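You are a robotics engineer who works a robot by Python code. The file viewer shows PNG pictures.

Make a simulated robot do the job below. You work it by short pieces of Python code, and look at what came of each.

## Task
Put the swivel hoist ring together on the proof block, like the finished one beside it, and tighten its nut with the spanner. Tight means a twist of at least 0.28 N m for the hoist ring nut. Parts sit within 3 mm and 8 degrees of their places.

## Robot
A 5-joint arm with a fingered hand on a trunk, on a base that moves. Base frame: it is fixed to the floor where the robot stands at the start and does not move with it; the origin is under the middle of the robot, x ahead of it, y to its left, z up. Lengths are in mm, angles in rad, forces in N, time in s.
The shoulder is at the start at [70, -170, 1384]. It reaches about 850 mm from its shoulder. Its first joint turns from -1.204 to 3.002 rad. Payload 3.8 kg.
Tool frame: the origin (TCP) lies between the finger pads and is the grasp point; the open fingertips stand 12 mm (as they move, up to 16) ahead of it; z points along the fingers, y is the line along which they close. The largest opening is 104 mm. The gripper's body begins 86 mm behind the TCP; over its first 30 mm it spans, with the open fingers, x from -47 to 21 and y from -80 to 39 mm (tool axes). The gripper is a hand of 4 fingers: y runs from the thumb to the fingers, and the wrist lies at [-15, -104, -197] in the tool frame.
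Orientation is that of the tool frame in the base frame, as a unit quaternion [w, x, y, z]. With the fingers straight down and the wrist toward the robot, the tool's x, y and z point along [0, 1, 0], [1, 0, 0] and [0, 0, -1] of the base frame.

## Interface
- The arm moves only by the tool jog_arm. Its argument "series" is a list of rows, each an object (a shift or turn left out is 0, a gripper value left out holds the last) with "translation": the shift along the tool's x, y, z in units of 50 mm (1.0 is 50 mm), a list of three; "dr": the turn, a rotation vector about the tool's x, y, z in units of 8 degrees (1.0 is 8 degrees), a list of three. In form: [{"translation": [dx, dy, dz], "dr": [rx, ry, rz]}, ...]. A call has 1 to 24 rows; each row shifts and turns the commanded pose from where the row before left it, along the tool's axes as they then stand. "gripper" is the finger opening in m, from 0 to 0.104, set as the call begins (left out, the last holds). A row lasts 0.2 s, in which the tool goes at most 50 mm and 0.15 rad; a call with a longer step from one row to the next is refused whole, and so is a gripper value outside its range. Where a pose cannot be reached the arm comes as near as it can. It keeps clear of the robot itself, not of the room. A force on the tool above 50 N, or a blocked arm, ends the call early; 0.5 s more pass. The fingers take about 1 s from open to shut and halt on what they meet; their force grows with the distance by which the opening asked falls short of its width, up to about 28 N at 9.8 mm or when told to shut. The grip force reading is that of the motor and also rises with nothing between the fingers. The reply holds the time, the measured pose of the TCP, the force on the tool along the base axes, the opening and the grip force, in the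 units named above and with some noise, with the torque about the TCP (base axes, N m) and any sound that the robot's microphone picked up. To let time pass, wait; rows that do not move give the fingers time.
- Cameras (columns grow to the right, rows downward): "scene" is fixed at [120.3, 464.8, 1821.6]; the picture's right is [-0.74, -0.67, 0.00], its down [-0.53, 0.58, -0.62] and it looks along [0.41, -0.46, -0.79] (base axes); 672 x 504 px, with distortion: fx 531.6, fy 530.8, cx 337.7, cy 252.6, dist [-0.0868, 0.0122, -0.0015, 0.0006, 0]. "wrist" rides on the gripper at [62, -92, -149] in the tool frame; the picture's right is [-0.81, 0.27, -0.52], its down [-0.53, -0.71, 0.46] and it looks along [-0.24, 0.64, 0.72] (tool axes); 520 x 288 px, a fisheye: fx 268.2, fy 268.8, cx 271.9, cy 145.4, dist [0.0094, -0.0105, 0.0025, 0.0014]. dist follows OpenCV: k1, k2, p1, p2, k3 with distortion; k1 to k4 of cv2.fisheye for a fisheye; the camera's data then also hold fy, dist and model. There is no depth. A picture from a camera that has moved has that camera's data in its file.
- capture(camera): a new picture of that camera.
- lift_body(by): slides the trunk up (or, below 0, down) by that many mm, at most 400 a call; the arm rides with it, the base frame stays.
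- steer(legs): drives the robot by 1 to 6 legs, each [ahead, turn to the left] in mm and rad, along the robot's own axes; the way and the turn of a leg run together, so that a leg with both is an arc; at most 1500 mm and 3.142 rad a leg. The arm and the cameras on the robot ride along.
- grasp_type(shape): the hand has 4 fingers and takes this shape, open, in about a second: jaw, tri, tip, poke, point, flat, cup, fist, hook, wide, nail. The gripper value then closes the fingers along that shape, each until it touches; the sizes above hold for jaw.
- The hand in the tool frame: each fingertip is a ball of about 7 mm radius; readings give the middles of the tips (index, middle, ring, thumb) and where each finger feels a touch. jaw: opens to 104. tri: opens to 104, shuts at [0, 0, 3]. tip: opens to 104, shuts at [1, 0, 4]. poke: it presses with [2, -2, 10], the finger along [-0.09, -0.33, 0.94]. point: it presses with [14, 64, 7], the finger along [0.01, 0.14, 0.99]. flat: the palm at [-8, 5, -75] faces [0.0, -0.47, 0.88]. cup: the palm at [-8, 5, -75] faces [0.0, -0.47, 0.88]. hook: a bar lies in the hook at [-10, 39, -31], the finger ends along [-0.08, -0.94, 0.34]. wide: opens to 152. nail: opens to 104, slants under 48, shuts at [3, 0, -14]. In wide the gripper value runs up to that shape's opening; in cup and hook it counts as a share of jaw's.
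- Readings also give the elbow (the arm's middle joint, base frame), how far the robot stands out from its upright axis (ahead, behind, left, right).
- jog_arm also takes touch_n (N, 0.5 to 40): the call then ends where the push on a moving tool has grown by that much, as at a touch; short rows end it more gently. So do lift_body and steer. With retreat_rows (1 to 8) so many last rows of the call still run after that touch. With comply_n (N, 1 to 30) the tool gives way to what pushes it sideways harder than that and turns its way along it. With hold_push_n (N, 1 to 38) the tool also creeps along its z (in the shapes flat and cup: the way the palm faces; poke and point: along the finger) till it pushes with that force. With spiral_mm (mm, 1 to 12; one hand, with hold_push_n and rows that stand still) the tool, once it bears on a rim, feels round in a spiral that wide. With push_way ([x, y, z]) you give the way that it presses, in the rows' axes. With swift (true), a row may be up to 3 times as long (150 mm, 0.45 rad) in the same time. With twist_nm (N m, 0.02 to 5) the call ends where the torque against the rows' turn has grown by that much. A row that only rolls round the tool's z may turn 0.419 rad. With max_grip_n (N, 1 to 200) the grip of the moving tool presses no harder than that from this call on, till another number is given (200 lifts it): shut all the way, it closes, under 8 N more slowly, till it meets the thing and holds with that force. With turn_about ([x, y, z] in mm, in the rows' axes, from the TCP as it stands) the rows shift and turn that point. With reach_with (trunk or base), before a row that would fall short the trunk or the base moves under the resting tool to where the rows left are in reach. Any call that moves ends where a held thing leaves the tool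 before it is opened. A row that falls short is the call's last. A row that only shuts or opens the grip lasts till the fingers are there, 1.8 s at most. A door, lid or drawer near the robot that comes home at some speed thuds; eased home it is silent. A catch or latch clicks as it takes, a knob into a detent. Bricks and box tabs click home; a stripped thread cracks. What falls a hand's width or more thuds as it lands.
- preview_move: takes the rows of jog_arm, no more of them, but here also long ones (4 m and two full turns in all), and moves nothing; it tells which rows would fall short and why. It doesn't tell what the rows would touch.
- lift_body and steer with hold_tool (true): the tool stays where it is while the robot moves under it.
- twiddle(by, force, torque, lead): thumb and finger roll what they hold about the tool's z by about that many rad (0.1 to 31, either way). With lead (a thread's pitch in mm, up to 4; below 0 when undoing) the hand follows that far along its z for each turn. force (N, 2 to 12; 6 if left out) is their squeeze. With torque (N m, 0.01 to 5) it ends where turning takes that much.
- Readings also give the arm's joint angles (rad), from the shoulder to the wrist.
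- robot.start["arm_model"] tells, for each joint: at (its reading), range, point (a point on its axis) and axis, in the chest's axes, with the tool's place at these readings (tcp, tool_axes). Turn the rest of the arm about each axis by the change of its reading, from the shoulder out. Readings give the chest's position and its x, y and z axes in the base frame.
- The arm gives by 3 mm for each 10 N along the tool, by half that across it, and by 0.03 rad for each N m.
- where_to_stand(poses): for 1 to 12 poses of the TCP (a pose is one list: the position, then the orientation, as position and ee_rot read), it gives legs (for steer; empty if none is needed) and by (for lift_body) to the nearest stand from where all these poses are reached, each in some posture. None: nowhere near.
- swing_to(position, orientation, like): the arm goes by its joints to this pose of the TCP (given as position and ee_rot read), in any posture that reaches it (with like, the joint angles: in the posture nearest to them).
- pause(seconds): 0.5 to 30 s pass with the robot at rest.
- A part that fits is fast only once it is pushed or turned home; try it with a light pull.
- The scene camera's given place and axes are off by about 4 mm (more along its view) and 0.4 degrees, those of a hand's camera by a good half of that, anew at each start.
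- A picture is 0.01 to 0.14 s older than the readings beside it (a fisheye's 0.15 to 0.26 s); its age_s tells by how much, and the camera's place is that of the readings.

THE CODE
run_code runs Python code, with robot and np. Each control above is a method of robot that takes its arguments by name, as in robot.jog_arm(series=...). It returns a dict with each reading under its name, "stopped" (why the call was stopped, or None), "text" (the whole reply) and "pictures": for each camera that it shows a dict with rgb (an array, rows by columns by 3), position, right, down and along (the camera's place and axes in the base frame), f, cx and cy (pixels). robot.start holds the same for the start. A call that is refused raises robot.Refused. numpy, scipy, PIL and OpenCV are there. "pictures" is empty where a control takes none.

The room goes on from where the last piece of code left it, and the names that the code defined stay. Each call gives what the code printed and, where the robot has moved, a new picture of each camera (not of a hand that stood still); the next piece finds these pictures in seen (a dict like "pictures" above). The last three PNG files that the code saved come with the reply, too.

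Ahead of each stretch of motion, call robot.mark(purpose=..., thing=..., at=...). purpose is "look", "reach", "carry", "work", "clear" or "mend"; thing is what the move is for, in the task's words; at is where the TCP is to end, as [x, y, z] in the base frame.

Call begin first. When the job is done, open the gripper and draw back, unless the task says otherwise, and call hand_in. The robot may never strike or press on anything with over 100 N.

Request:
begin()

```text
The code runs in /workdir/runs/start0.
clock: 0.0
position: [328.1, -160.3, 980.9]
ee_rot: [0.003, 0.709, 0.705, -0.003]
force: [-0.6, 0.4, -1.0]
ft_torque: [0.02, -0.01, -0.02]
grip_width: 103.5
gripper_force: 0.0
shape: jaw
fingertips: [[6.8, 58.0, 3.1], [-11.8, 58.1, 4.6], [-28.2, 59.2, 0.5], [0.0, -59.4, 1.9]]
joint angles: [-0.401, 0.021, 0.0, 2.506, 0.0, -1.459, 0.017]
elbow: [-35.7, -176.0, 1061.5]
trunk travel left (down, up): [-836.0, 104.0]
robot x, y, heading: [2.4, 2.4, -0.003]
stands out: [404.0, 272.0, 309.0, 309.0]
chest position: [0.8, -0.9, 1383.9]
chest axes: [[1.0, 0.0, 0.0], [0.0, 1.0, 0.0001], [0.0, -0.0001, 1.0]]
at 0 s; pictures: scene, wrist
```

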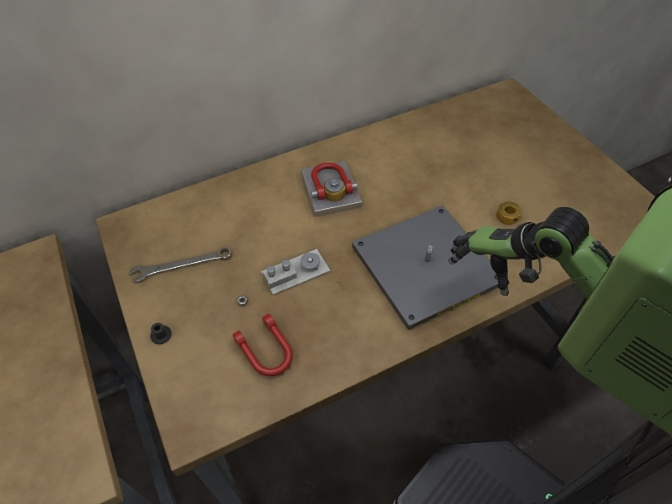

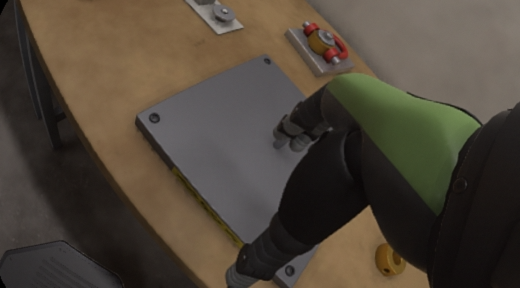

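```python
from PIL import Image
import cv2, json
print(robot.start.keys())
for k,v in robot.start.items():
    if k!='pictures': print(k, v)
for c,p in robot.start['pictures'].items():
    print(c,{k:(v if k!='rgb' else v.shape) for k,v in p.items()})
def crop(img,x0,y0,x1,y1,s,name):
    a=np.asarray(img)[y0:y1,x0:x1]
    b=cv2.resize(a,None,fx=s,fy=s,interpolation=cv2.INTER_CUBIC)
    Image.fromarray(b).save(name)
sc=robot.start['pictures']['scene']['rgb']
crop(sc,290,145,380,225,10,'a.png')
crop(sc,115,230,345,390,5,'b.png')
crop(sc,340,185,540,335,5,'c.png')
```

```text
dict_keys(['stopped', 'text', 'clock', 'position', 'ee_rot', 'force', 'ft_torque', 'grip_width', 'gripper_force', 'shape', 'fingertips', 'joint angles', 'elbow', 'trunk travel left (down, up)', 'robot x, y, heading', 'stands out', 'chest position', 'chest axes', 'pictures', 'arm_model'])
stopped None
text clock: 0.0
position: [328.1, -160.3, 980.9]
ee_rot: [0.003, 0.709, 0.705, -0.003]
force: [-0.6, 0.4, -1.0]
ft_torque: [0.02, -0.01, -0.02]
grip_width: 103.5
gripper_force: 0.0
shape: jaw
fingertips: [[6.8, 58.0, 3.1], [-11.8, 58.1, 4.6], [-28.2, 59.2, 0.5], [0.0, -59.4, 1.9]]
joint angles: [-0.401, 0.021, 0.0, 2.506, 0.0, -1.459, 0.017]
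elbow: [-35.7, -176.0, 1061.5]
trunk travel left (down, up): [-836.0, 104.0]
robot x, y, heading: [2.4, 2.4, -0.003]
stands out: [404.0, 272.0, 309.0, 309.0]
chest position: [0.8, -0.9, 1383.9]
chest axes: [[1.0, 0.0, 0.0], [0.0, 1.0, 0.0001], [0.0, -0.0001, 1.0]]
clock 0.0
position [328.1, -160.3, 980.9]
ee_rot [0.003, 0.709, 0.705, -0.003]
force [-0.6, 0.4, -1.0]
ft_torque [0.02, -0.01, -0.02]
grip_width 103.5
gripper_force 0.0
shape jaw
fingertips [[6.8, 58.0, 3.1], [-11.8, 58.1, 4.6], [-28.2, 59.2, 0.5], [0.0, -59.4, 1.9]]
joint angles [-0.401, 0.021, 0.0, 2.506, 0.0, -1.459, 0.017]
elbow [-35.7, -176.0, 1061.5]
trunk travel left (down, up) [-836.0, 104.0]
robot x, y, heading [2.4, 2.4, -0.003]
stands out [404.0, 272.0, 309.0, 309.0]
chest position [0.8, -0.9, 1383.9]
chest axes [[1.0, 0.0, 0.0], [0.0, 1.0, 0.0001], [0.0, -0.0001, 1.0]]
arm_model {'at': [-0.40125, 0.02042, 0.0, 2.50594, 0.0, -1.45892, 0.0171], 'range': [[-1.15192, 2.96706], [-0.40143, 2.56563], [0.0, 0.0], [0.03491, 2.51327], [0.0, 0.0], [-2.00713, 2.00713], [-3.00197, 3.00197]], 'point': [[70.0, -100.2, 0.1], [70.0, -169.4, 0.1], [30.2, -171.5, -93.7], [-35.3, -176.4, -324.0], [57.9, -175.2, -303.4], [223.8, -172.1, -205.3], [256.9, -172.6, -249.2]], 'axis': [[0.0, -1.0, 0.0001], [-0.9206, 0.0, 0.3905], [0.0, 0.0, 0.0], [0.0079, -0.9998, 0.0189], [0.0, 0.0, 0.0], [0.0079, -0.9998, 0.0189], [0.602, -0.0103, -0.7984]], 'slides': [False, False, False, False, False, False, False], 'tcp': [328.4, -159.3, -402.6], 'tool_axes': [[0.0058, 0.9999, -0.0085], [1.0, -0.0058, 0.0003], [0.0002, -0.0085, -1.0]]}
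scene {'position': array([ 120.3,  464.8, 1821.6]), 'right': array([-0.7399, -0.6727,  0.    ]), 'down': array([-0.5303,  0.5833, -0.6153]), 'along': array([ 0.4139, -0.4553, -0.7883]), 'f': 531.6, 'cx': 337.7, 'cy': 252.6, 'fy': 530.8, 'dist': array([-0.0868,  0.0122, -0.0015,  0.0006,  0.    ]), 'model': 'radial', 'age_s': 0.1, 'rgb': (504, 672, 3)}
wrist {'position': array([ 237.1,  -95.6, 1130.6]), 'right': array([ 0.2702, -0.8085,  0.5229]), 'down': array([-0.7159, -0.5318, -0.4523]), 'along': array([ 0.6438, -0.2521, -0.7225]), 'f': 268.2, 'cx': 271.9, 'cy': 145.4, 'fy': 268.8, 'dist': array([ 0.0094, -0.0105,  0.0025,  0.0014]), 'model': 'fisheye', 'age_s': 0.18, 'rgb': (288, 520, 3)}
at 0 s; pictures: a.png, b.png, c.png
```

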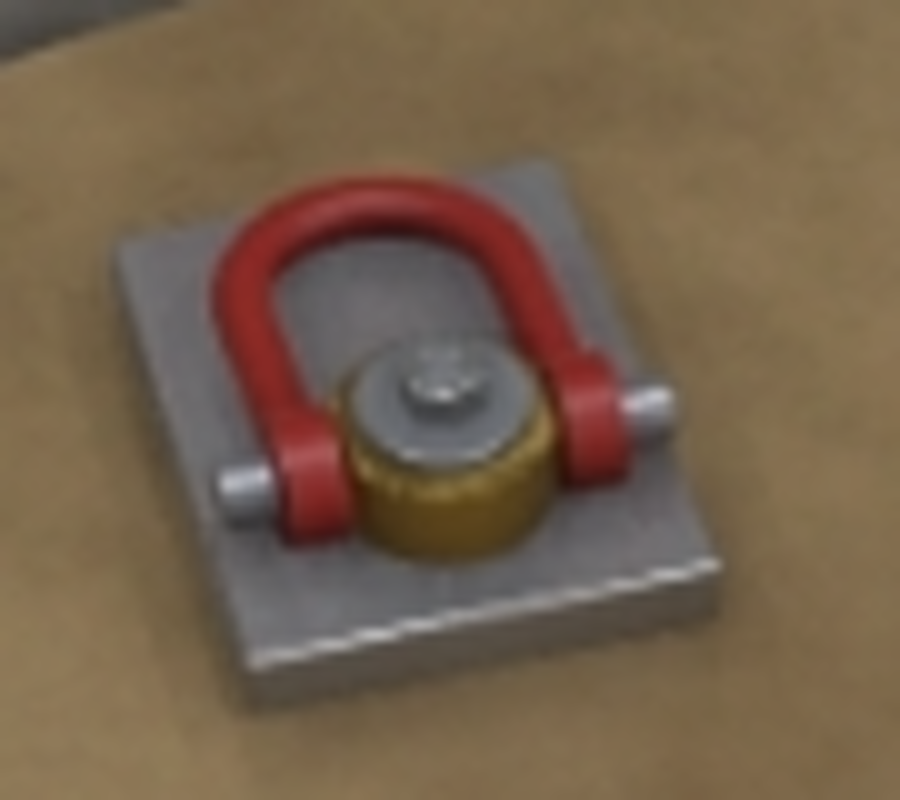

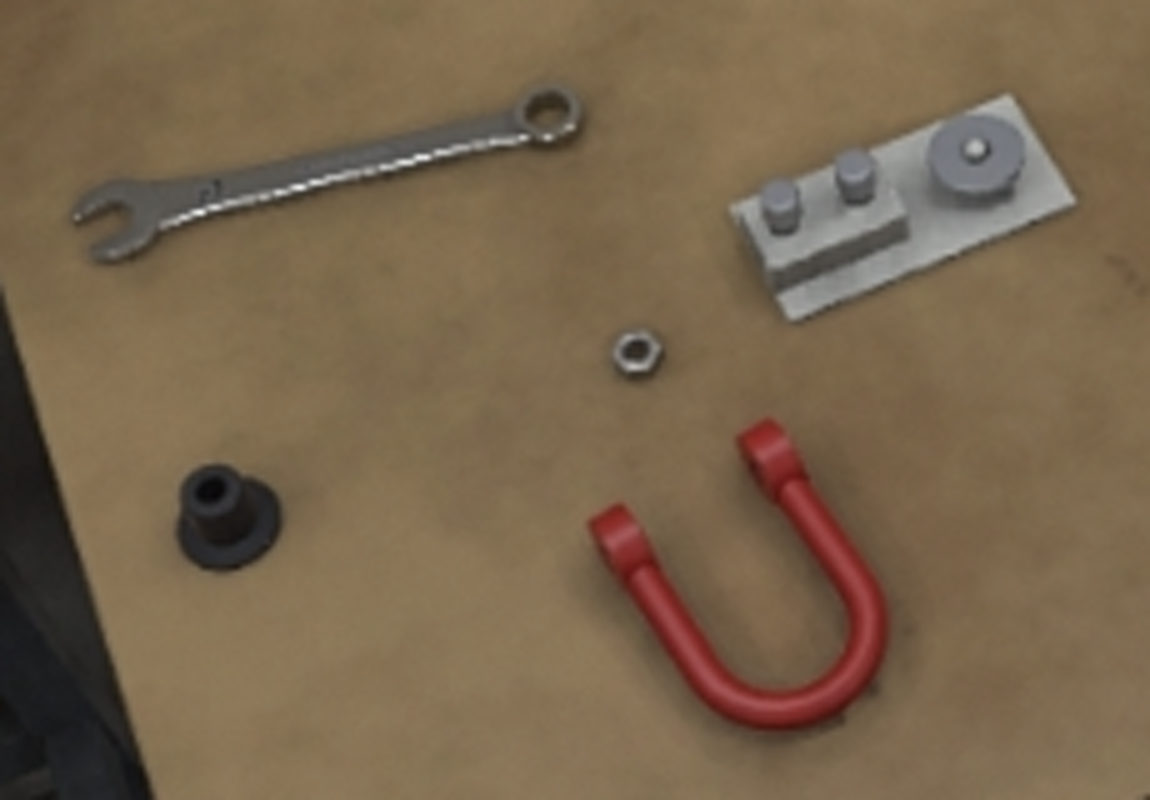

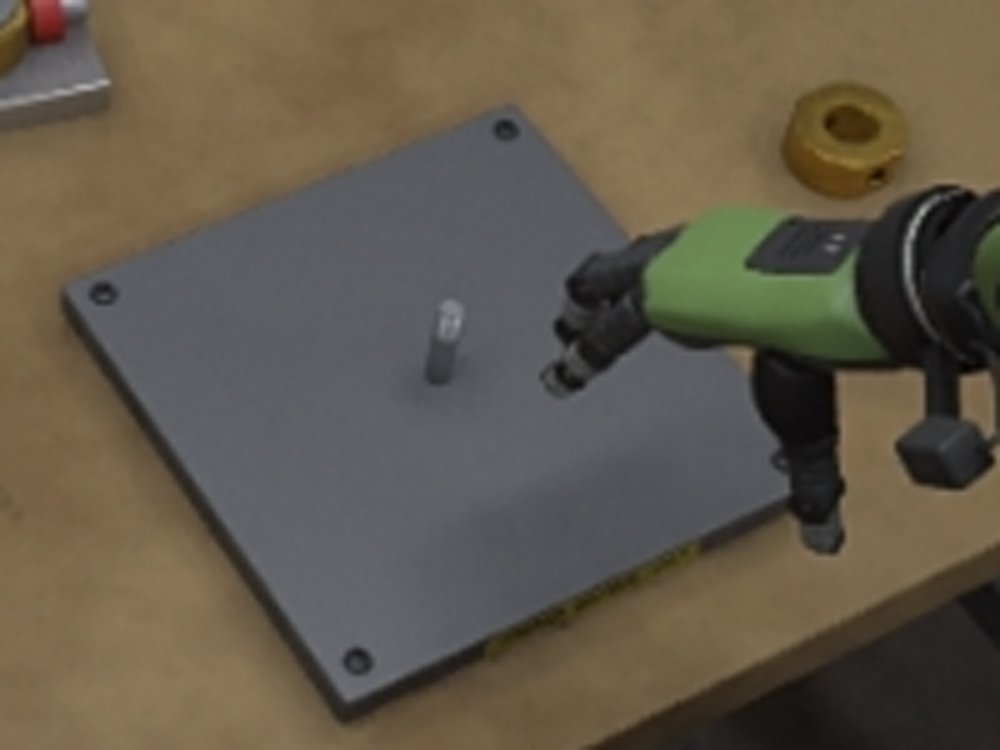

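```python
def avgcap(cam,n=12):
    acc=None
    for i in range(n):
        r=robot.capture(camera=cam)
        p=r['pictures'][cam]
        a=p['rgb'].astype(np.float32)
        acc=a if acc is None else acc+a
    q=dict(p); q['rgb']=np.clip(acc/n+0.5,0,255).astype(np.uint8); q['f32']=acc/n
    return q
S0=avgcap('scene',16); W0=avgcap('wrist',16)
def camR(p): return np.array([p['right'],p['down'],p['along']],float)
def Kof(p): return np.array([[p['f'],0,p['cx']],[0,p['fy'],p['cy']],[0,0,1.]])
def ray(p,uv):
    uv=np.array(uv,float).reshape(-1,1,2)
    if p['model']=='fisheye':
        n=cv2.fisheye.undistortPoints(uv,Kof(p),np.array(p['dist'],float).reshape(4,1))
    else:
        n=cv2.undistortPointsIter(uv,Kof(p),np.array(p['dist'],float),None,None,(cv2.TERM_CRITERIA_COUNT|cv2.TERM_CRITERIA_EPS,50,1e-10))
    n=n.reshape(-1,2); d=np.c_[n,np.ones(len(n))]@camR(p)
    return d/np.linalg.norm(d,axis=1,keepdims=True)
def proj(p,X):
    X=np.array(X,float).reshape(-1,3); c=(X-np.array(p['position']))@camR(p).T
    if p['model']=='fisheye':
        r=np.hypot(c[:,0],c[:,1]); th=np.arctan2(r,c[:,2]); k=p['dist']
        td=th*(1+k[0]*th**2+k[1]*th**4+k[2]*th**6+k[3]*th**8)
        s=td/np.maximum(r,1e-9)
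        return np.c_[p['f']*c[:,0]*s+p['cx'],p['fy']*c[:,1]*s+p['cy']]
    x=c[:,0]/c[:,2]; y=c[:,1]/c[:,2]; r2=x*x+y*y; k=p['dist']
    rad=1+k[0]*r2+k[1]*r2**2+k[4]*r2**3
    xd=x*rad+2*k[2]*x*y+k[3]*(r2+2*x*x); yd=y*rad+k[2]*(r2+2*y*y)+2*k[3]*x*y
    return np.c_[p['f']*xd+p['cx'],p['fy']*yd+p['cy']]
def onz(p,uv,z):
    d=ray(p,uv); o=np.array(p['position'],float); t=(z-o[2])/d[:,2]
    return o+d*t[:,None]
def tri(obs):
    A=np.zeros((3,3)); b=np.zeros(3); L=[]
    for p,uv in obs:
        d=ray(p,uv)[0]; o=np.array(p['position'],float); M=np.eye(3)-np.outer(d,d); A+=M; b+=M@o; L.append((M,o))
    X=np.linalg.solve(A,b)
    return X,[float(np.linalg.norm(M@(X-o))) for M,o in L]
def zoom(p,x0,y0,x1,y1,s,name,pts=None,gamma=1.0,grid=True,lines=None):
    img=p['f32'] if 'f32' in p else p['rgb'].astype(np.float32)
    x0=max(0,int(x0));y0=max(0,int(y0));x1=int(x1);y1=int(y1)
    a=img[y0:y1,x0:x1]
    b=cv2.resize(a,None,fx=s,fy=s,interpolation=cv2.INTER_LANCZOS4)
    b=(np.clip(b/255,0,1)**gamma*255).astype(np.uint8).copy()
    T=lambda u,v:(int(round((u-x0+0.5)*s-0.5)),int(round((v-y0+0.5)*s-0.5)))
    if grid:
        st=10 if s>=5 else 20
        for u in range((x0//st+1)*st,x1,st):
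            X,_=T(u,0); cv2.line(b,(X,0),(X,8),(255,255,0),1); cv2.putText(b,str(u),(X-12,20),0,0.35,(255,255,0),1)
        for v in range((y0//st+1)*st,y1,st):
            _,Y=T(0,v); cv2.line(b,(0,Y),(8,Y),(255,255,0),1); cv2.putText(b,str(v),(10,Y+4),0,0.35,(255,255,0),1)
    if pts is not None:
        for u,v in np.array(pts).reshape(-1,2): cv2.drawMarker(b,T(u,v),(0,255,0),cv2.MARKER_CROSS,7,1)
    if lines is not None:
        for L in lines:
            cv2.polylines(b,[np.array([T(u,v) for u,v in L],np.int32)],False,(0,255,255),1,cv2.LINE_AA)
    Image.fromarray(b).save(name)
zoom(W0,170,0,370,100,6,'a.png',gamma=0.7)
zoom(S0,250,240,340,300,12,'b.png',gamma=0.8)
zoom(W0,120,40,430,288,4,'c.png',gamma=0.7)
```

```text
at 0 s; pictures: a.png, b.png, c.png
```

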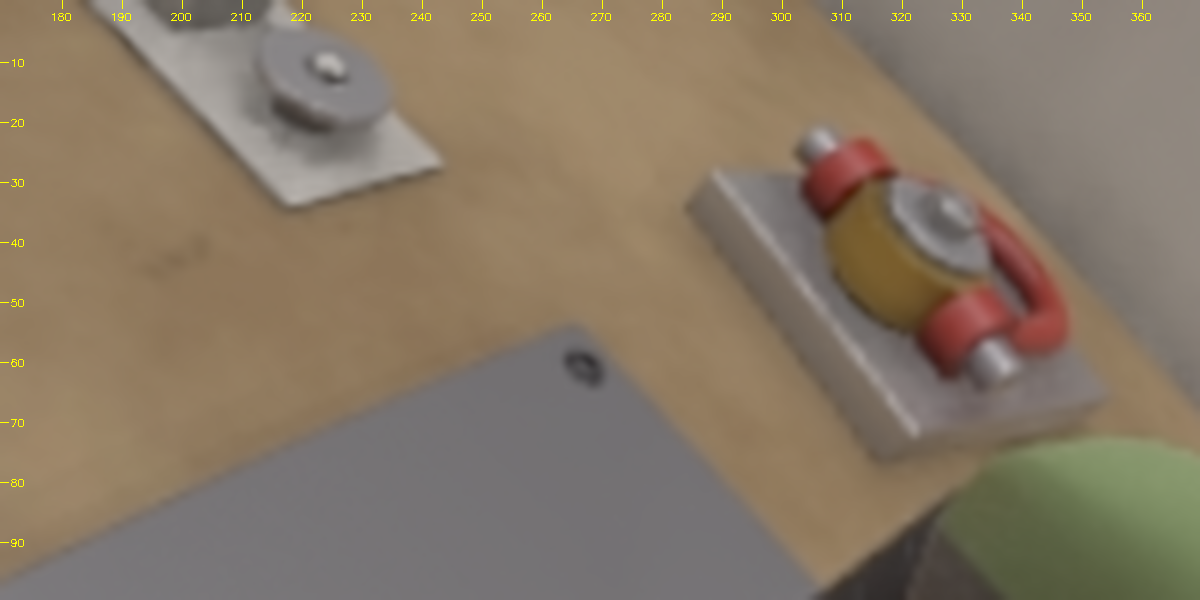

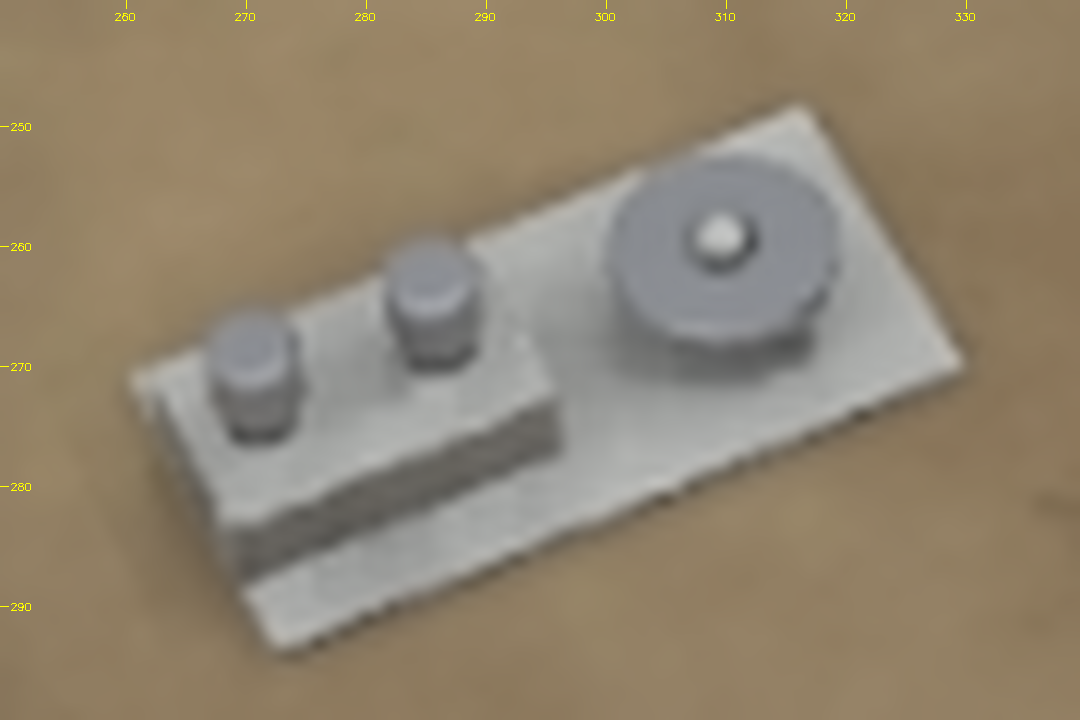

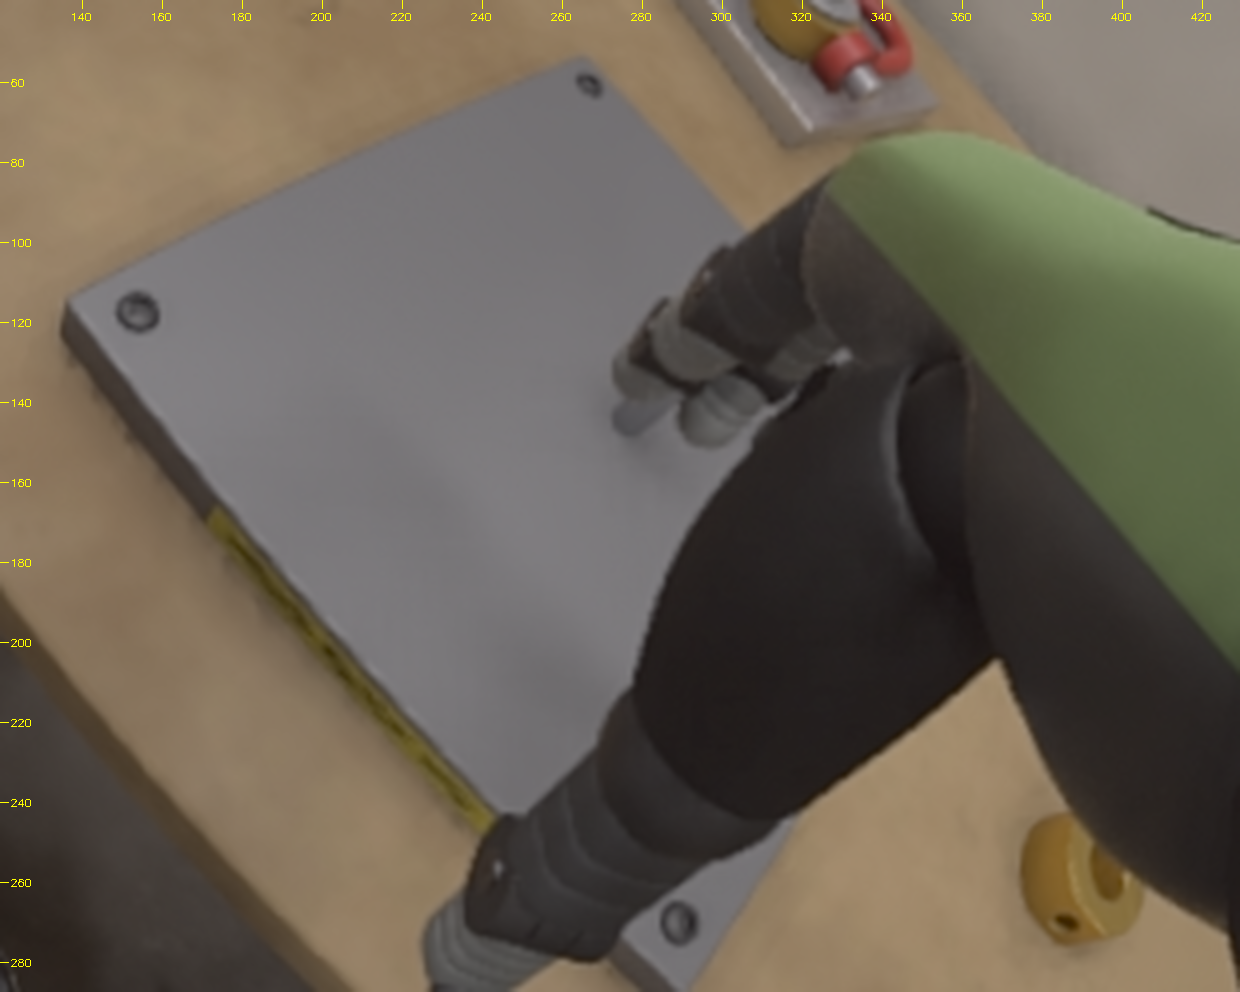

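```python
zoom(S0,345,195,465,335,8,'a.png',gamma=0.7)
zoom(S0,295,150,370,220,14,'b.png',gamma=0.8)
zoom(S0,485,192,530,232,20,'c.png',gamma=0.8)
def darkc(p,u,v,r=4):
    g=p['f32'].mean(2); x0=int(round(u))-r;y0=int(round(v))-r
    a=g[y0:y0+2*r+1,x0:x0+2*r+1]; w=np.clip(np.percentile(a,75)-a-4,0,None)
    yy,xx=np.mgrid[:2*r+1,:2*r+1]
    return np.array([x0+(w*xx).sum()/w.sum(),y0+(w*yy).sum()/w.sum()])
for s,w in [((360.3,243.3),(266.8,60.8)),((411.2,316.8),(153.8,117.3))]:
    a=darkc(S0,*s,3); b=darkc(W0,*w,6); print(a,b,tri([(S0,a),(W0,b)]))
print('peg',tri([(S0,(309.5,259)),(W0,(224.3,10.3))]))
print('tray corner',tri([(S0,(329.7,269.5)),(W0,(217.5,34))]),tri([(S0,(316.3,248)),(W0,(243.7,26.5))]))
print('stud base',tri([(S0,(427.6,260.2)),(W0,(276.6,144.3))]))
```

```text
[360.19246767 243.13526113] [267.03900722  60.66335126] (array([ 585.72689865, -121.65168491,  897.54897698]), [0.9077333413056183, 0.9077333413056077])
[411.15575916 316.68447602] [154.16190833 117.52533291] (array([386.2755625 , -47.65565926, 898.11981263]), [1.6125528157871, 1.6125528157870803])
peg (array([638.80023755, -13.93580105, 897.60213182]), [0.35095286299961265, 0.3509528629996237])
tray corner (array([595.7375439 , -32.07964086, 879.36816243]), [0.7034223555484364, 0.7034223555481413]) (array([658.75935456, -55.47892424, 880.3626616 ]), [0.569010463080469, 0.5690104630805863])
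stud base (array([ 442.66253386, -179.03196613,  906.30435838]), [0.19466549228335178, 0.19466549228336327])
at 0 s; pictures: a.png, b.png, c.png
```

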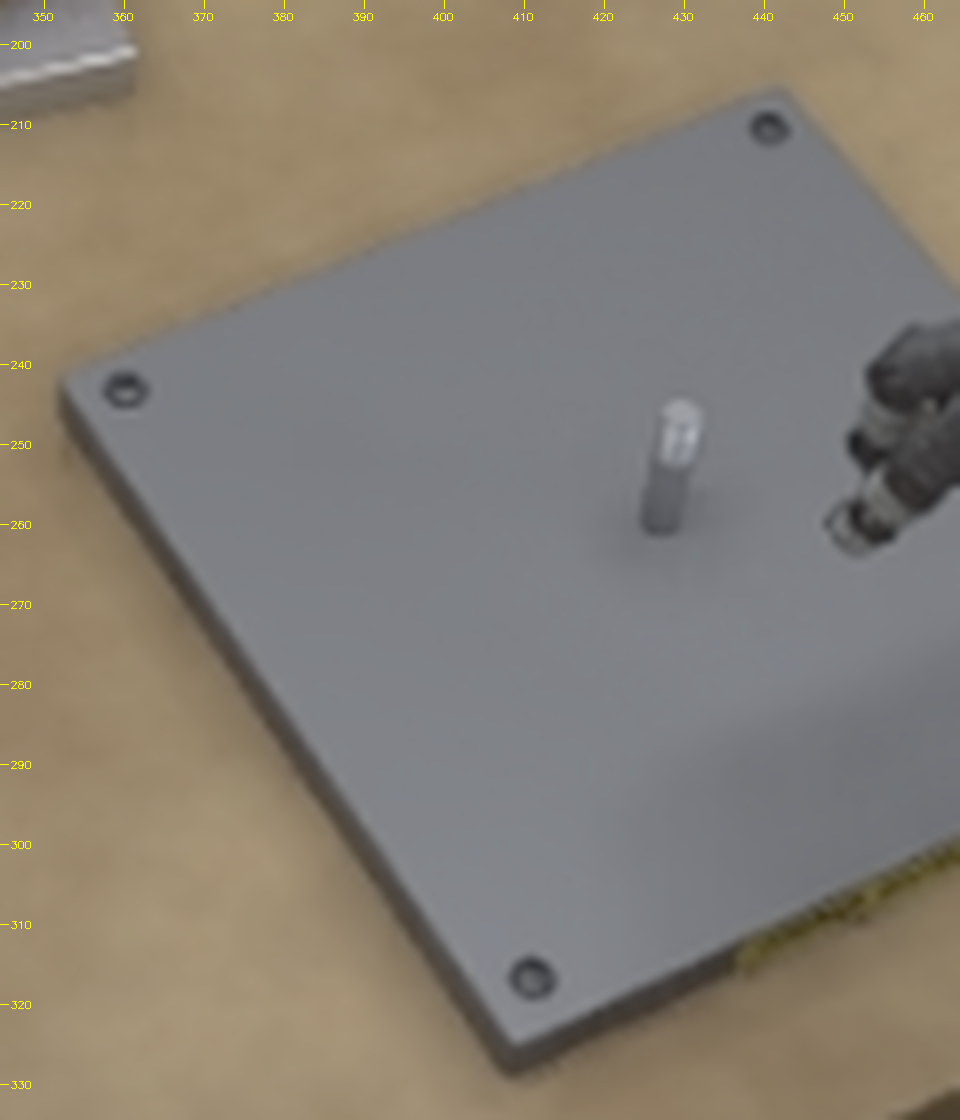

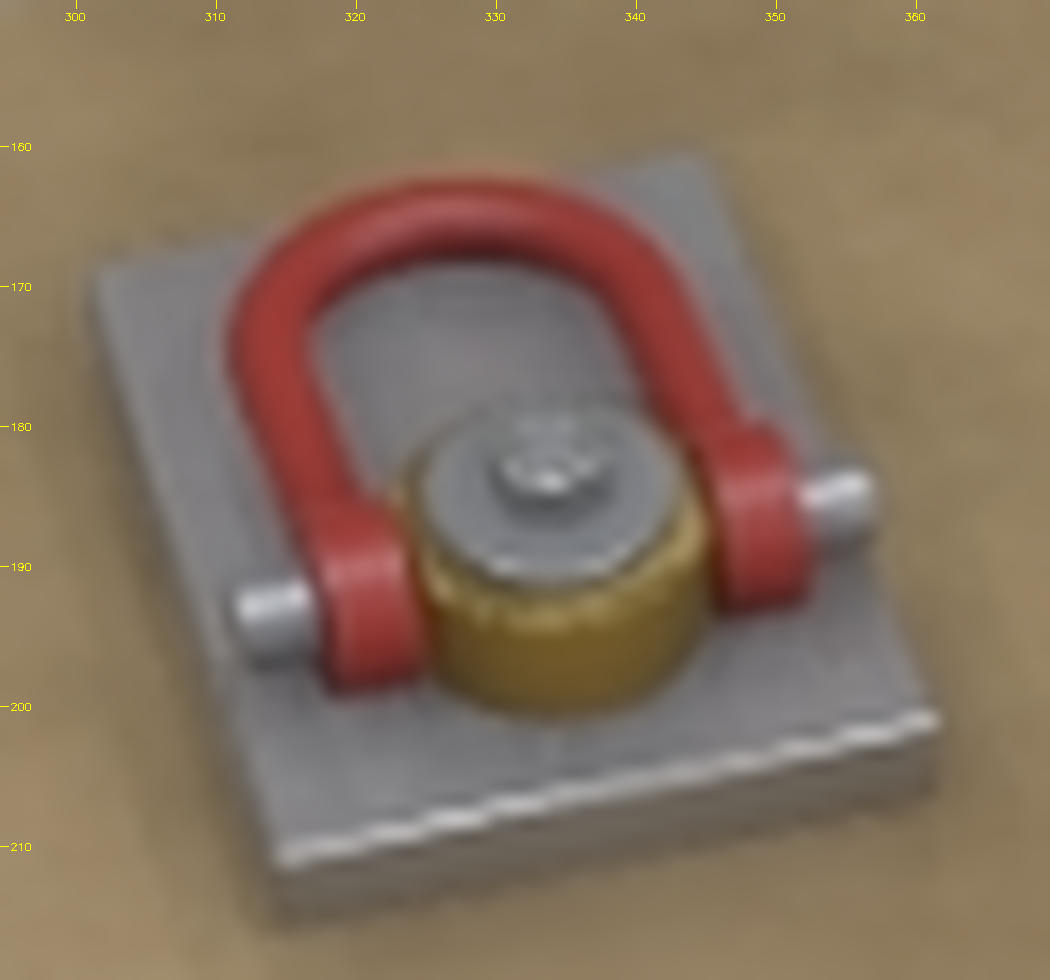

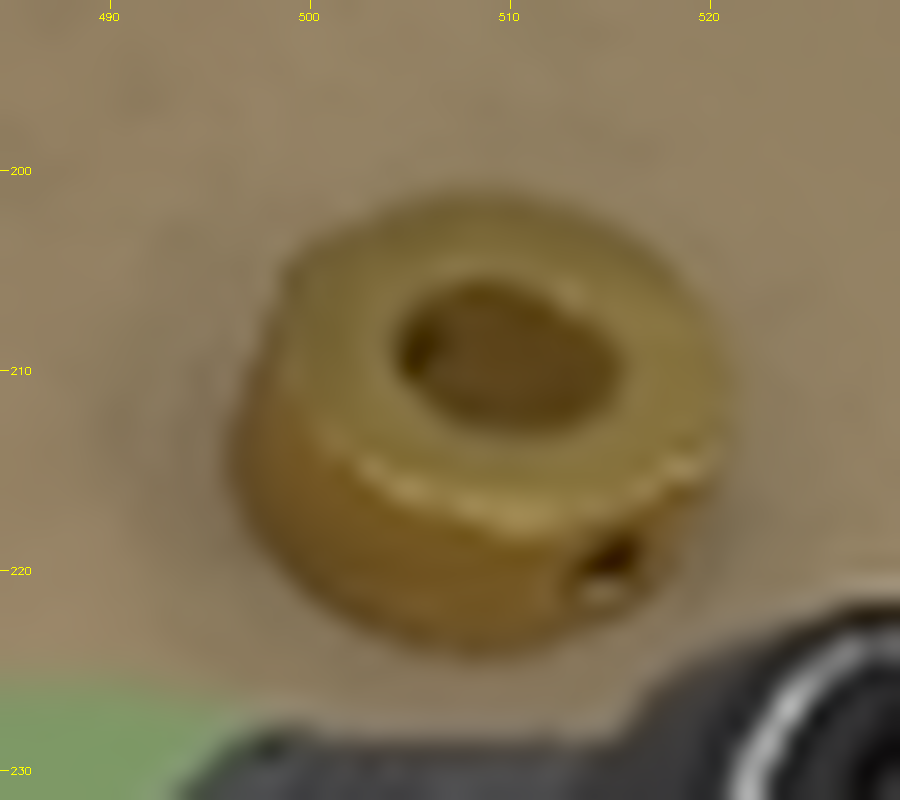

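```python
def ortho(p,xc,yc,half,z,name=None,n=900,gamma=0.8,halfy=None,pts=None,step=None):
    halfy=halfy or half
    s=n/(2*max(half,halfy))
    H=int(2*half*s);W=int(2*halfy*s)
    xs=xc+half-(np.arange(H)+.5)/s; ys=yc+halfy-(np.arange(W)+.5)/s
    X,Y=np.meshgrid(xs,ys,indexing='ij')
    uv=proj(p,np.c_[X.ravel(),Y.ravel(),np.full(X.size,z)]).reshape(H,W,2).astype(np.float32)
    img=p['f32'] if 'f32' in p else p['rgb'].astype(np.float32)
    b=cv2.remap(img,uv[...,0],uv[...,1],cv2.INTER_CUBIC)
    b=(np.clip(b/255,0,1)**gamma*255).astype(np.uint8).copy()
    st=step or (50 if half>100 else 10)
    for x in np.arange(np.ceil((xc-half)/st)*st,xc+half,st):
        r=int((xc+half-x)*s); cv2.line(b,(0,r),(8,r),(255,255,0),1); cv2.putText(b,'%d'%x,(10,r+4),0,0.35,(255,255,0),1)
    for y in np.arange(np.ceil((yc-halfy)/st)*st,yc+halfy,st):
        c=int((yc+halfy-y)*s); cv2.line(b,(c,0),(c,8),(255,255,0),1); cv2.putText(b,'%d'%y,(c-12,20),0,0.35,(255,255,0),1)
    if pts is not None:
        for q in pts: cv2.drawMarker(b,(int((yc+halfy-q[1])*s),int((xc+half-q[0])*s)),(0,255,0),cv2.MARKER_CROSS,9,1)
    if name: Image.fromarray(b).save(name)
    return b
ortho(S0,620,-100,450,878,'a.png',n=1400,halfy=650)
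zoom(S0,120,240,240,290,10,'b.png',gamma=0.8)
zoom(S0,140,285,305,385,7,'c.png',gamma=0.7)
for nm,uv,z in [('nut',(242,300),882),('bush base',(160.5,333.5),880),('bush top',(156.7,327.2),905),('pin1',(270.5,268.5),915),('pin2',(285.5,262.7),915),('body',(510,209.5),900),('ringend',(224.5,252.7),882),('open',(134,274),880),('eyeL',(238.5,337),890),('eyeR',(269,320.5),890),('bow',(276,370),885),('stud',(427,259.5),897),('scr3',(440.6,210.5),897.5),('ref',(333.7,184.5),925)]:
    print(nm,onz(S0,uv,z).round(1))
```

```text
nut [[677.3 151.4 882. ]]
bush base [[740.4 317.7 880. ]]
bush top [[741.3 318.2 905. ]]
pin1 [[672.8  68.6 915. ]]
pin2 [[660.3  36.4 915. ]]
body [[ 389.2 -438.1  900. ]]
ringend [[802.   93.8 882. ]]
open [[906.8 268.1 880. ]]
eyeL [[611.9 217.3 890. ]]
eyeR [[594.8 149.9 890. ]]
bow [[507.2 215.  885. ]]
stud [[ 448.2 -186.5  897. ]]
scr3 [[ 510.7 -325.5  897.5]]
ref [[ 736.6 -199.   925. ]]
at 0 s; pictures: a.png, b.png, c.png
```

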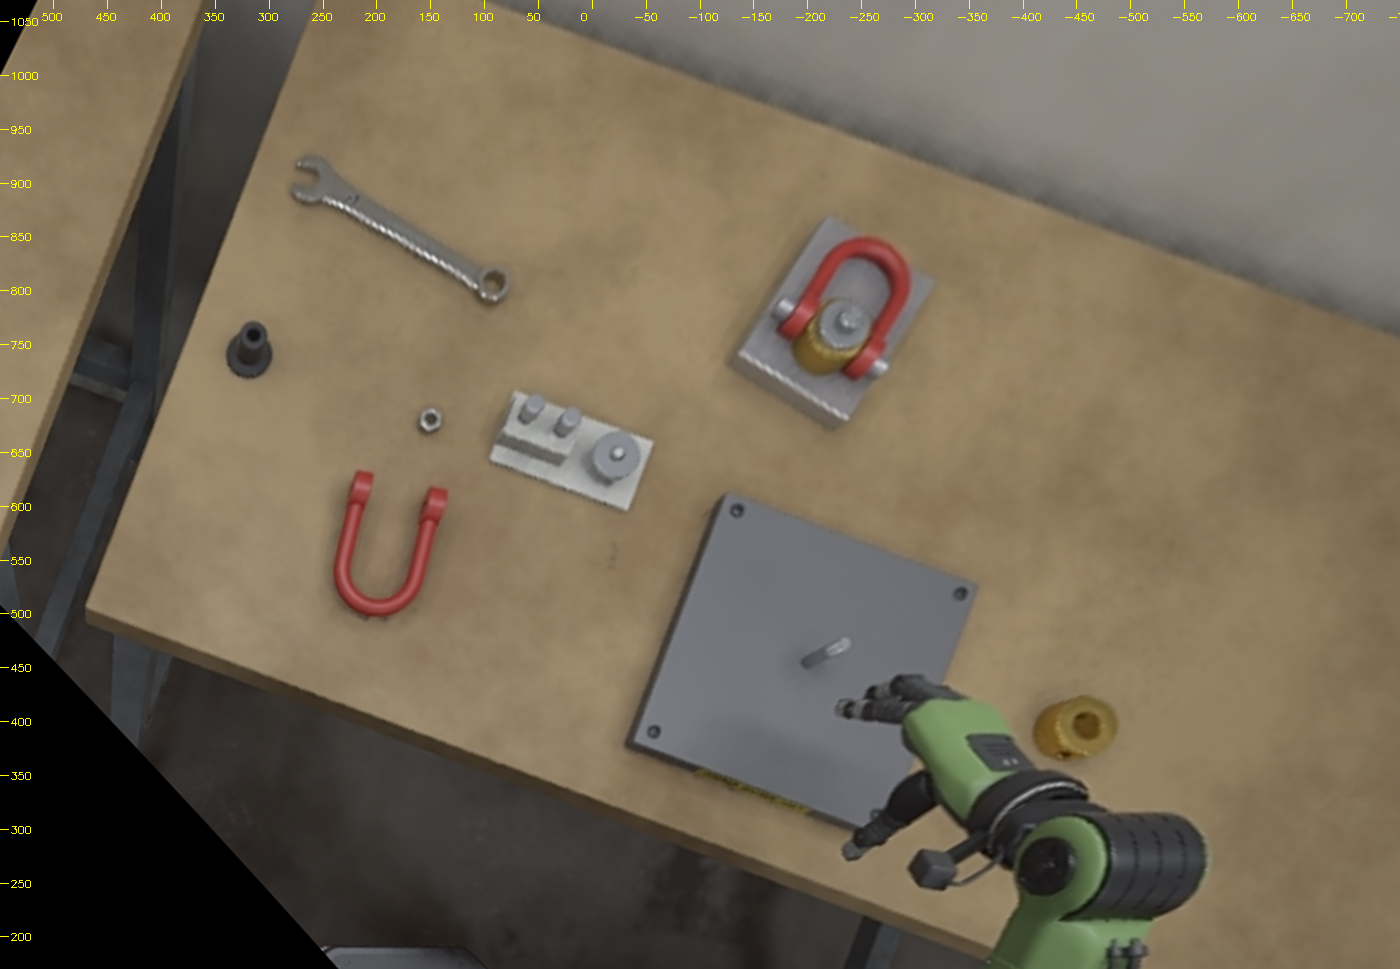

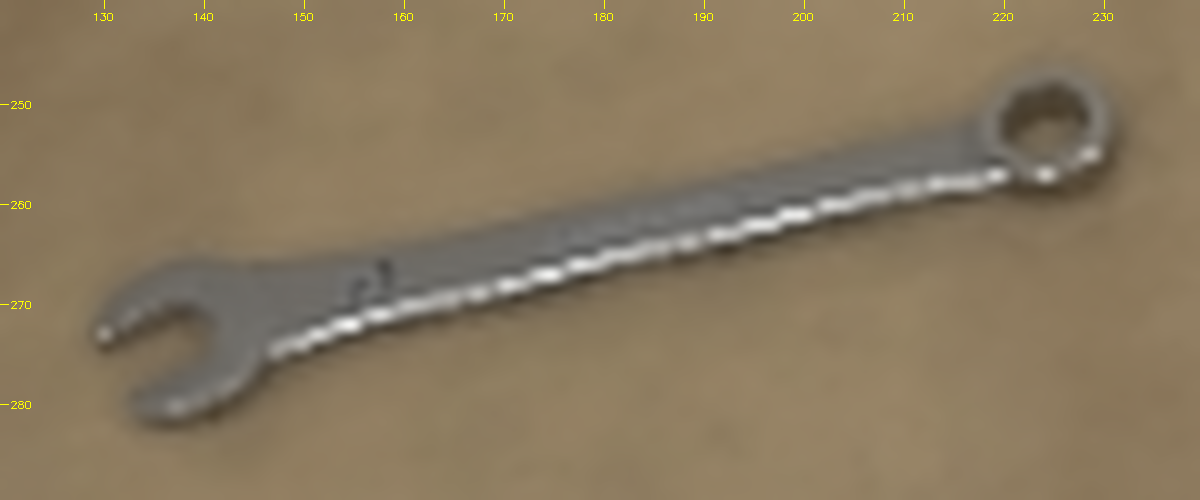

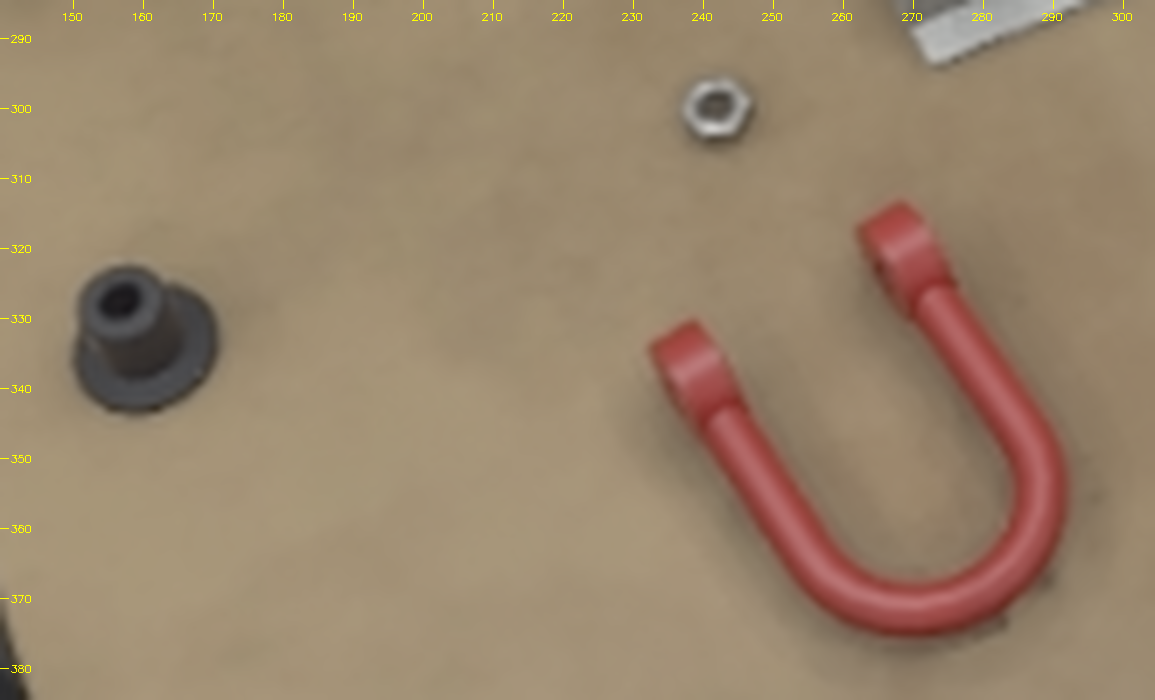

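```python
from scipy.spatial.transform import Rotation as Rot
from scipy.optimize import least_squares
np.set_printoptions(precision=2,suppress=True,linewidth=160)
AM=robot.start['arm_model']; JI=[0,1,3,5,6]
q_at=np.array(AM['at'])[JI]; JP=np.array(AM['point'])[JI]; JA=np.array(AM['axis'])[JI]; JA/=np.linalg.norm(JA,axis=1,keepdims=True)
JR=np.array(AM['range'])[JI]
T0p=np.array(AM['tcp']); T0R=np.array(AM['tool_axes']).T
u,_,vt=np.linalg.svd(T0R); T0R=u@vt
def rv(a,t):
    K=np.array([[0,-a[2],a[1]],[a[2],0,-a[0]],[-a[1],a[0],0]]); return np.eye(3)+np.sin(t)*K+(1-np.cos(t))*K@K
def fk_c(q,allp=False):
    R=np.eye(3);t=np.zeros(3);P=[]
    for i in range(5):
        P.append(R@JP[i]+t)
        Ri=rv(JA[i],q[i]-q_at[i]); ti=JP[i]-Ri@JP[i]
        t=R@ti+t; R=R@Ri
    if allp: return R@T0p+t,R@T0R,np.array(P)
    return R@T0p+t,R@T0R
def Rz(a): return rv(np.array([0,0,1.]),a)
def fk(q,base,allp=False):
    # base = (x,y,heading,chest z)
    o=fk_c(q,allp); B=Rz(base[2]); c=np.array([base[0],base[1],base[3]])
    if allp: return B@o[0]+c,B@o[1],o[2]@B.T+c
    return B@o[0]+c,B@o[1]
def q2R(q): return Rot.from_quat([q[1],q[2],q[3],q[0]]).as_matrix()
def R2q(R):
    q=Rot.from_matrix(R).as_quat(); return [float(q[3]),float(q[0]),float(q[1]),float(q[2])]
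RD=np.array([[0,1,0],[1,0,0],[0,0,-1.]]).T
def Rdown(yaw): return Rz(yaw)@RD
print(T0R, 'roll axis in tool',T0R.T@JA[4], 'wrist in tool',T0R.T@(JP[3]-T0p),T0R.T@(JP[4]-T0p))
print('upper',np.linalg.norm(JP[2]-JP[1]),'fore',np.linalg.norm(JP[3]-JP[2]))
def ik_z(p,zdir,base,q0=None,n=8):
    sols=[]
    rng=np.random.default_rng(0)
    seeds=[q0] if q0 is not None else [np.array([0.3,0.2,1.5,-0.8,0.])]+[rng.uniform(JR[:,0],JR[:,1]) for _ in range(n)]
    for s in seeds:
        def f(q):
            P,R=fk(q,base); return np.r_[P-p,200*(R[:,2]-zdir)]
        r=least_squares(f,np.clip(s,JR[:,0]+1e-4,JR[:,1]-1e-4),bounds=(JR[:,0],JR[:,1]))
        if r.cost<0.05 and not any(np.abs(r.x-x).max()<0.02 for x in sols): sols.append(r.x)
    return sols
def yaw_of(R): return np.degrees(np.arctan2(R[1,1],R[0,1]))
dn=np.array([0,0,-1.])
for nm,p in [('stud',(448,-186,945)),('bush',(740,318,897)),('nut',(677,151,882)),('washer',(639,-14,893)),('body',(389,-438,890)),('bail',(507,215,885))]:
    for h in [1484,1384,1284,1184,1084]:
        b=(0,0,0,h)
        print(nm,h,[(s.round(2).tolist(),round(yaw_of(fk(s,b)[1]),1)) for s in ik_z(np.array(p,float),dn,b)])
```

```text
[[ 0.01  1.    0.  ]
 [ 1.   -0.01 -0.01]
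 [-0.01  0.   -1.  ]] roll axis in tool [-0.   0.6  0.8] wrist in tool [ -15.08 -104.47 -197.21] [ -15.02  -71.38 -153.3 ]
upper 340.8487934553972 fore 285.0280512511006
stud 1484 [([-0.12, 0.07, 1.79, -1.03, 0.12], np.float64(-5.0))]
stud 1384 [([-0.07, 0.09, 2.1, -1.39, 0.15], np.float64(-6.4))]
stud 1284 [([0.1, 0.1, 2.32, -1.78, 0.16], np.float64(-8.1))]
stud 1184 []
stud 1084 []
bush 1484 []
bush 1384 []
bush 1284 []
bush 1184 []
bush 1084 []
nut 1484 []
nut 1384 []
nut 1284 []
nut 1184 []
nut 1084 []
washer 1484 [([0.77, -0.18, 0.23, -0.38, -0.21], np.float64(17.0)), ([0.81, -0.18, 0.14, -0.33, -0.2], np.float64(16.8))]
washer 1384 [([0.53, -0.21, 1.05, -0.97, -0.3], np.float64(20.2))]
washer 1284 [([0.57, -0.24, 1.34, -1.3, -0.33], np.float64(22.8))]
washer 1184 [([0.69, -0.25, 1.49, -1.58, -0.33], np.float64(24.6))]
washer 1084 [([0.88, -0.26, 1.54, -1.81, -0.28], np.float64(24.6))]
body 1484 [([-0.2, 0.54, 1.46, -0.84, 1.0], np.float64(-44.3)), ([0.73, 0.39, 0.17, -1.53, 2.65], np.float64(-172.2))]
body 1384 [([-0.19, 0.64, 1.81, -1.4, 1.33], np.float64(-65.2))]
body 1284 [([-0.97, 1.86, 1.55, 0.53, 1.12], np.float64(51.3))]
body 1184 []
body 1084 []
bail 1484 []
bail 1384 []
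bail 1284 []
bail 1184 []
bail 1084 []
at 0 s; pictures: none, as the robot has not moved
```

```python
import time
zoom(S0,330,170,672,504,3.5,'a.png',gamma=0.45)
zoom(S0,0,230,340,504,3.5,'b.png',gamma=0.45)
zoom(W0,0,0,260,288,4,'c.png',gamma=0.45)
```

```text
at 0 s; pictures: a.png, b.png, c.png
```

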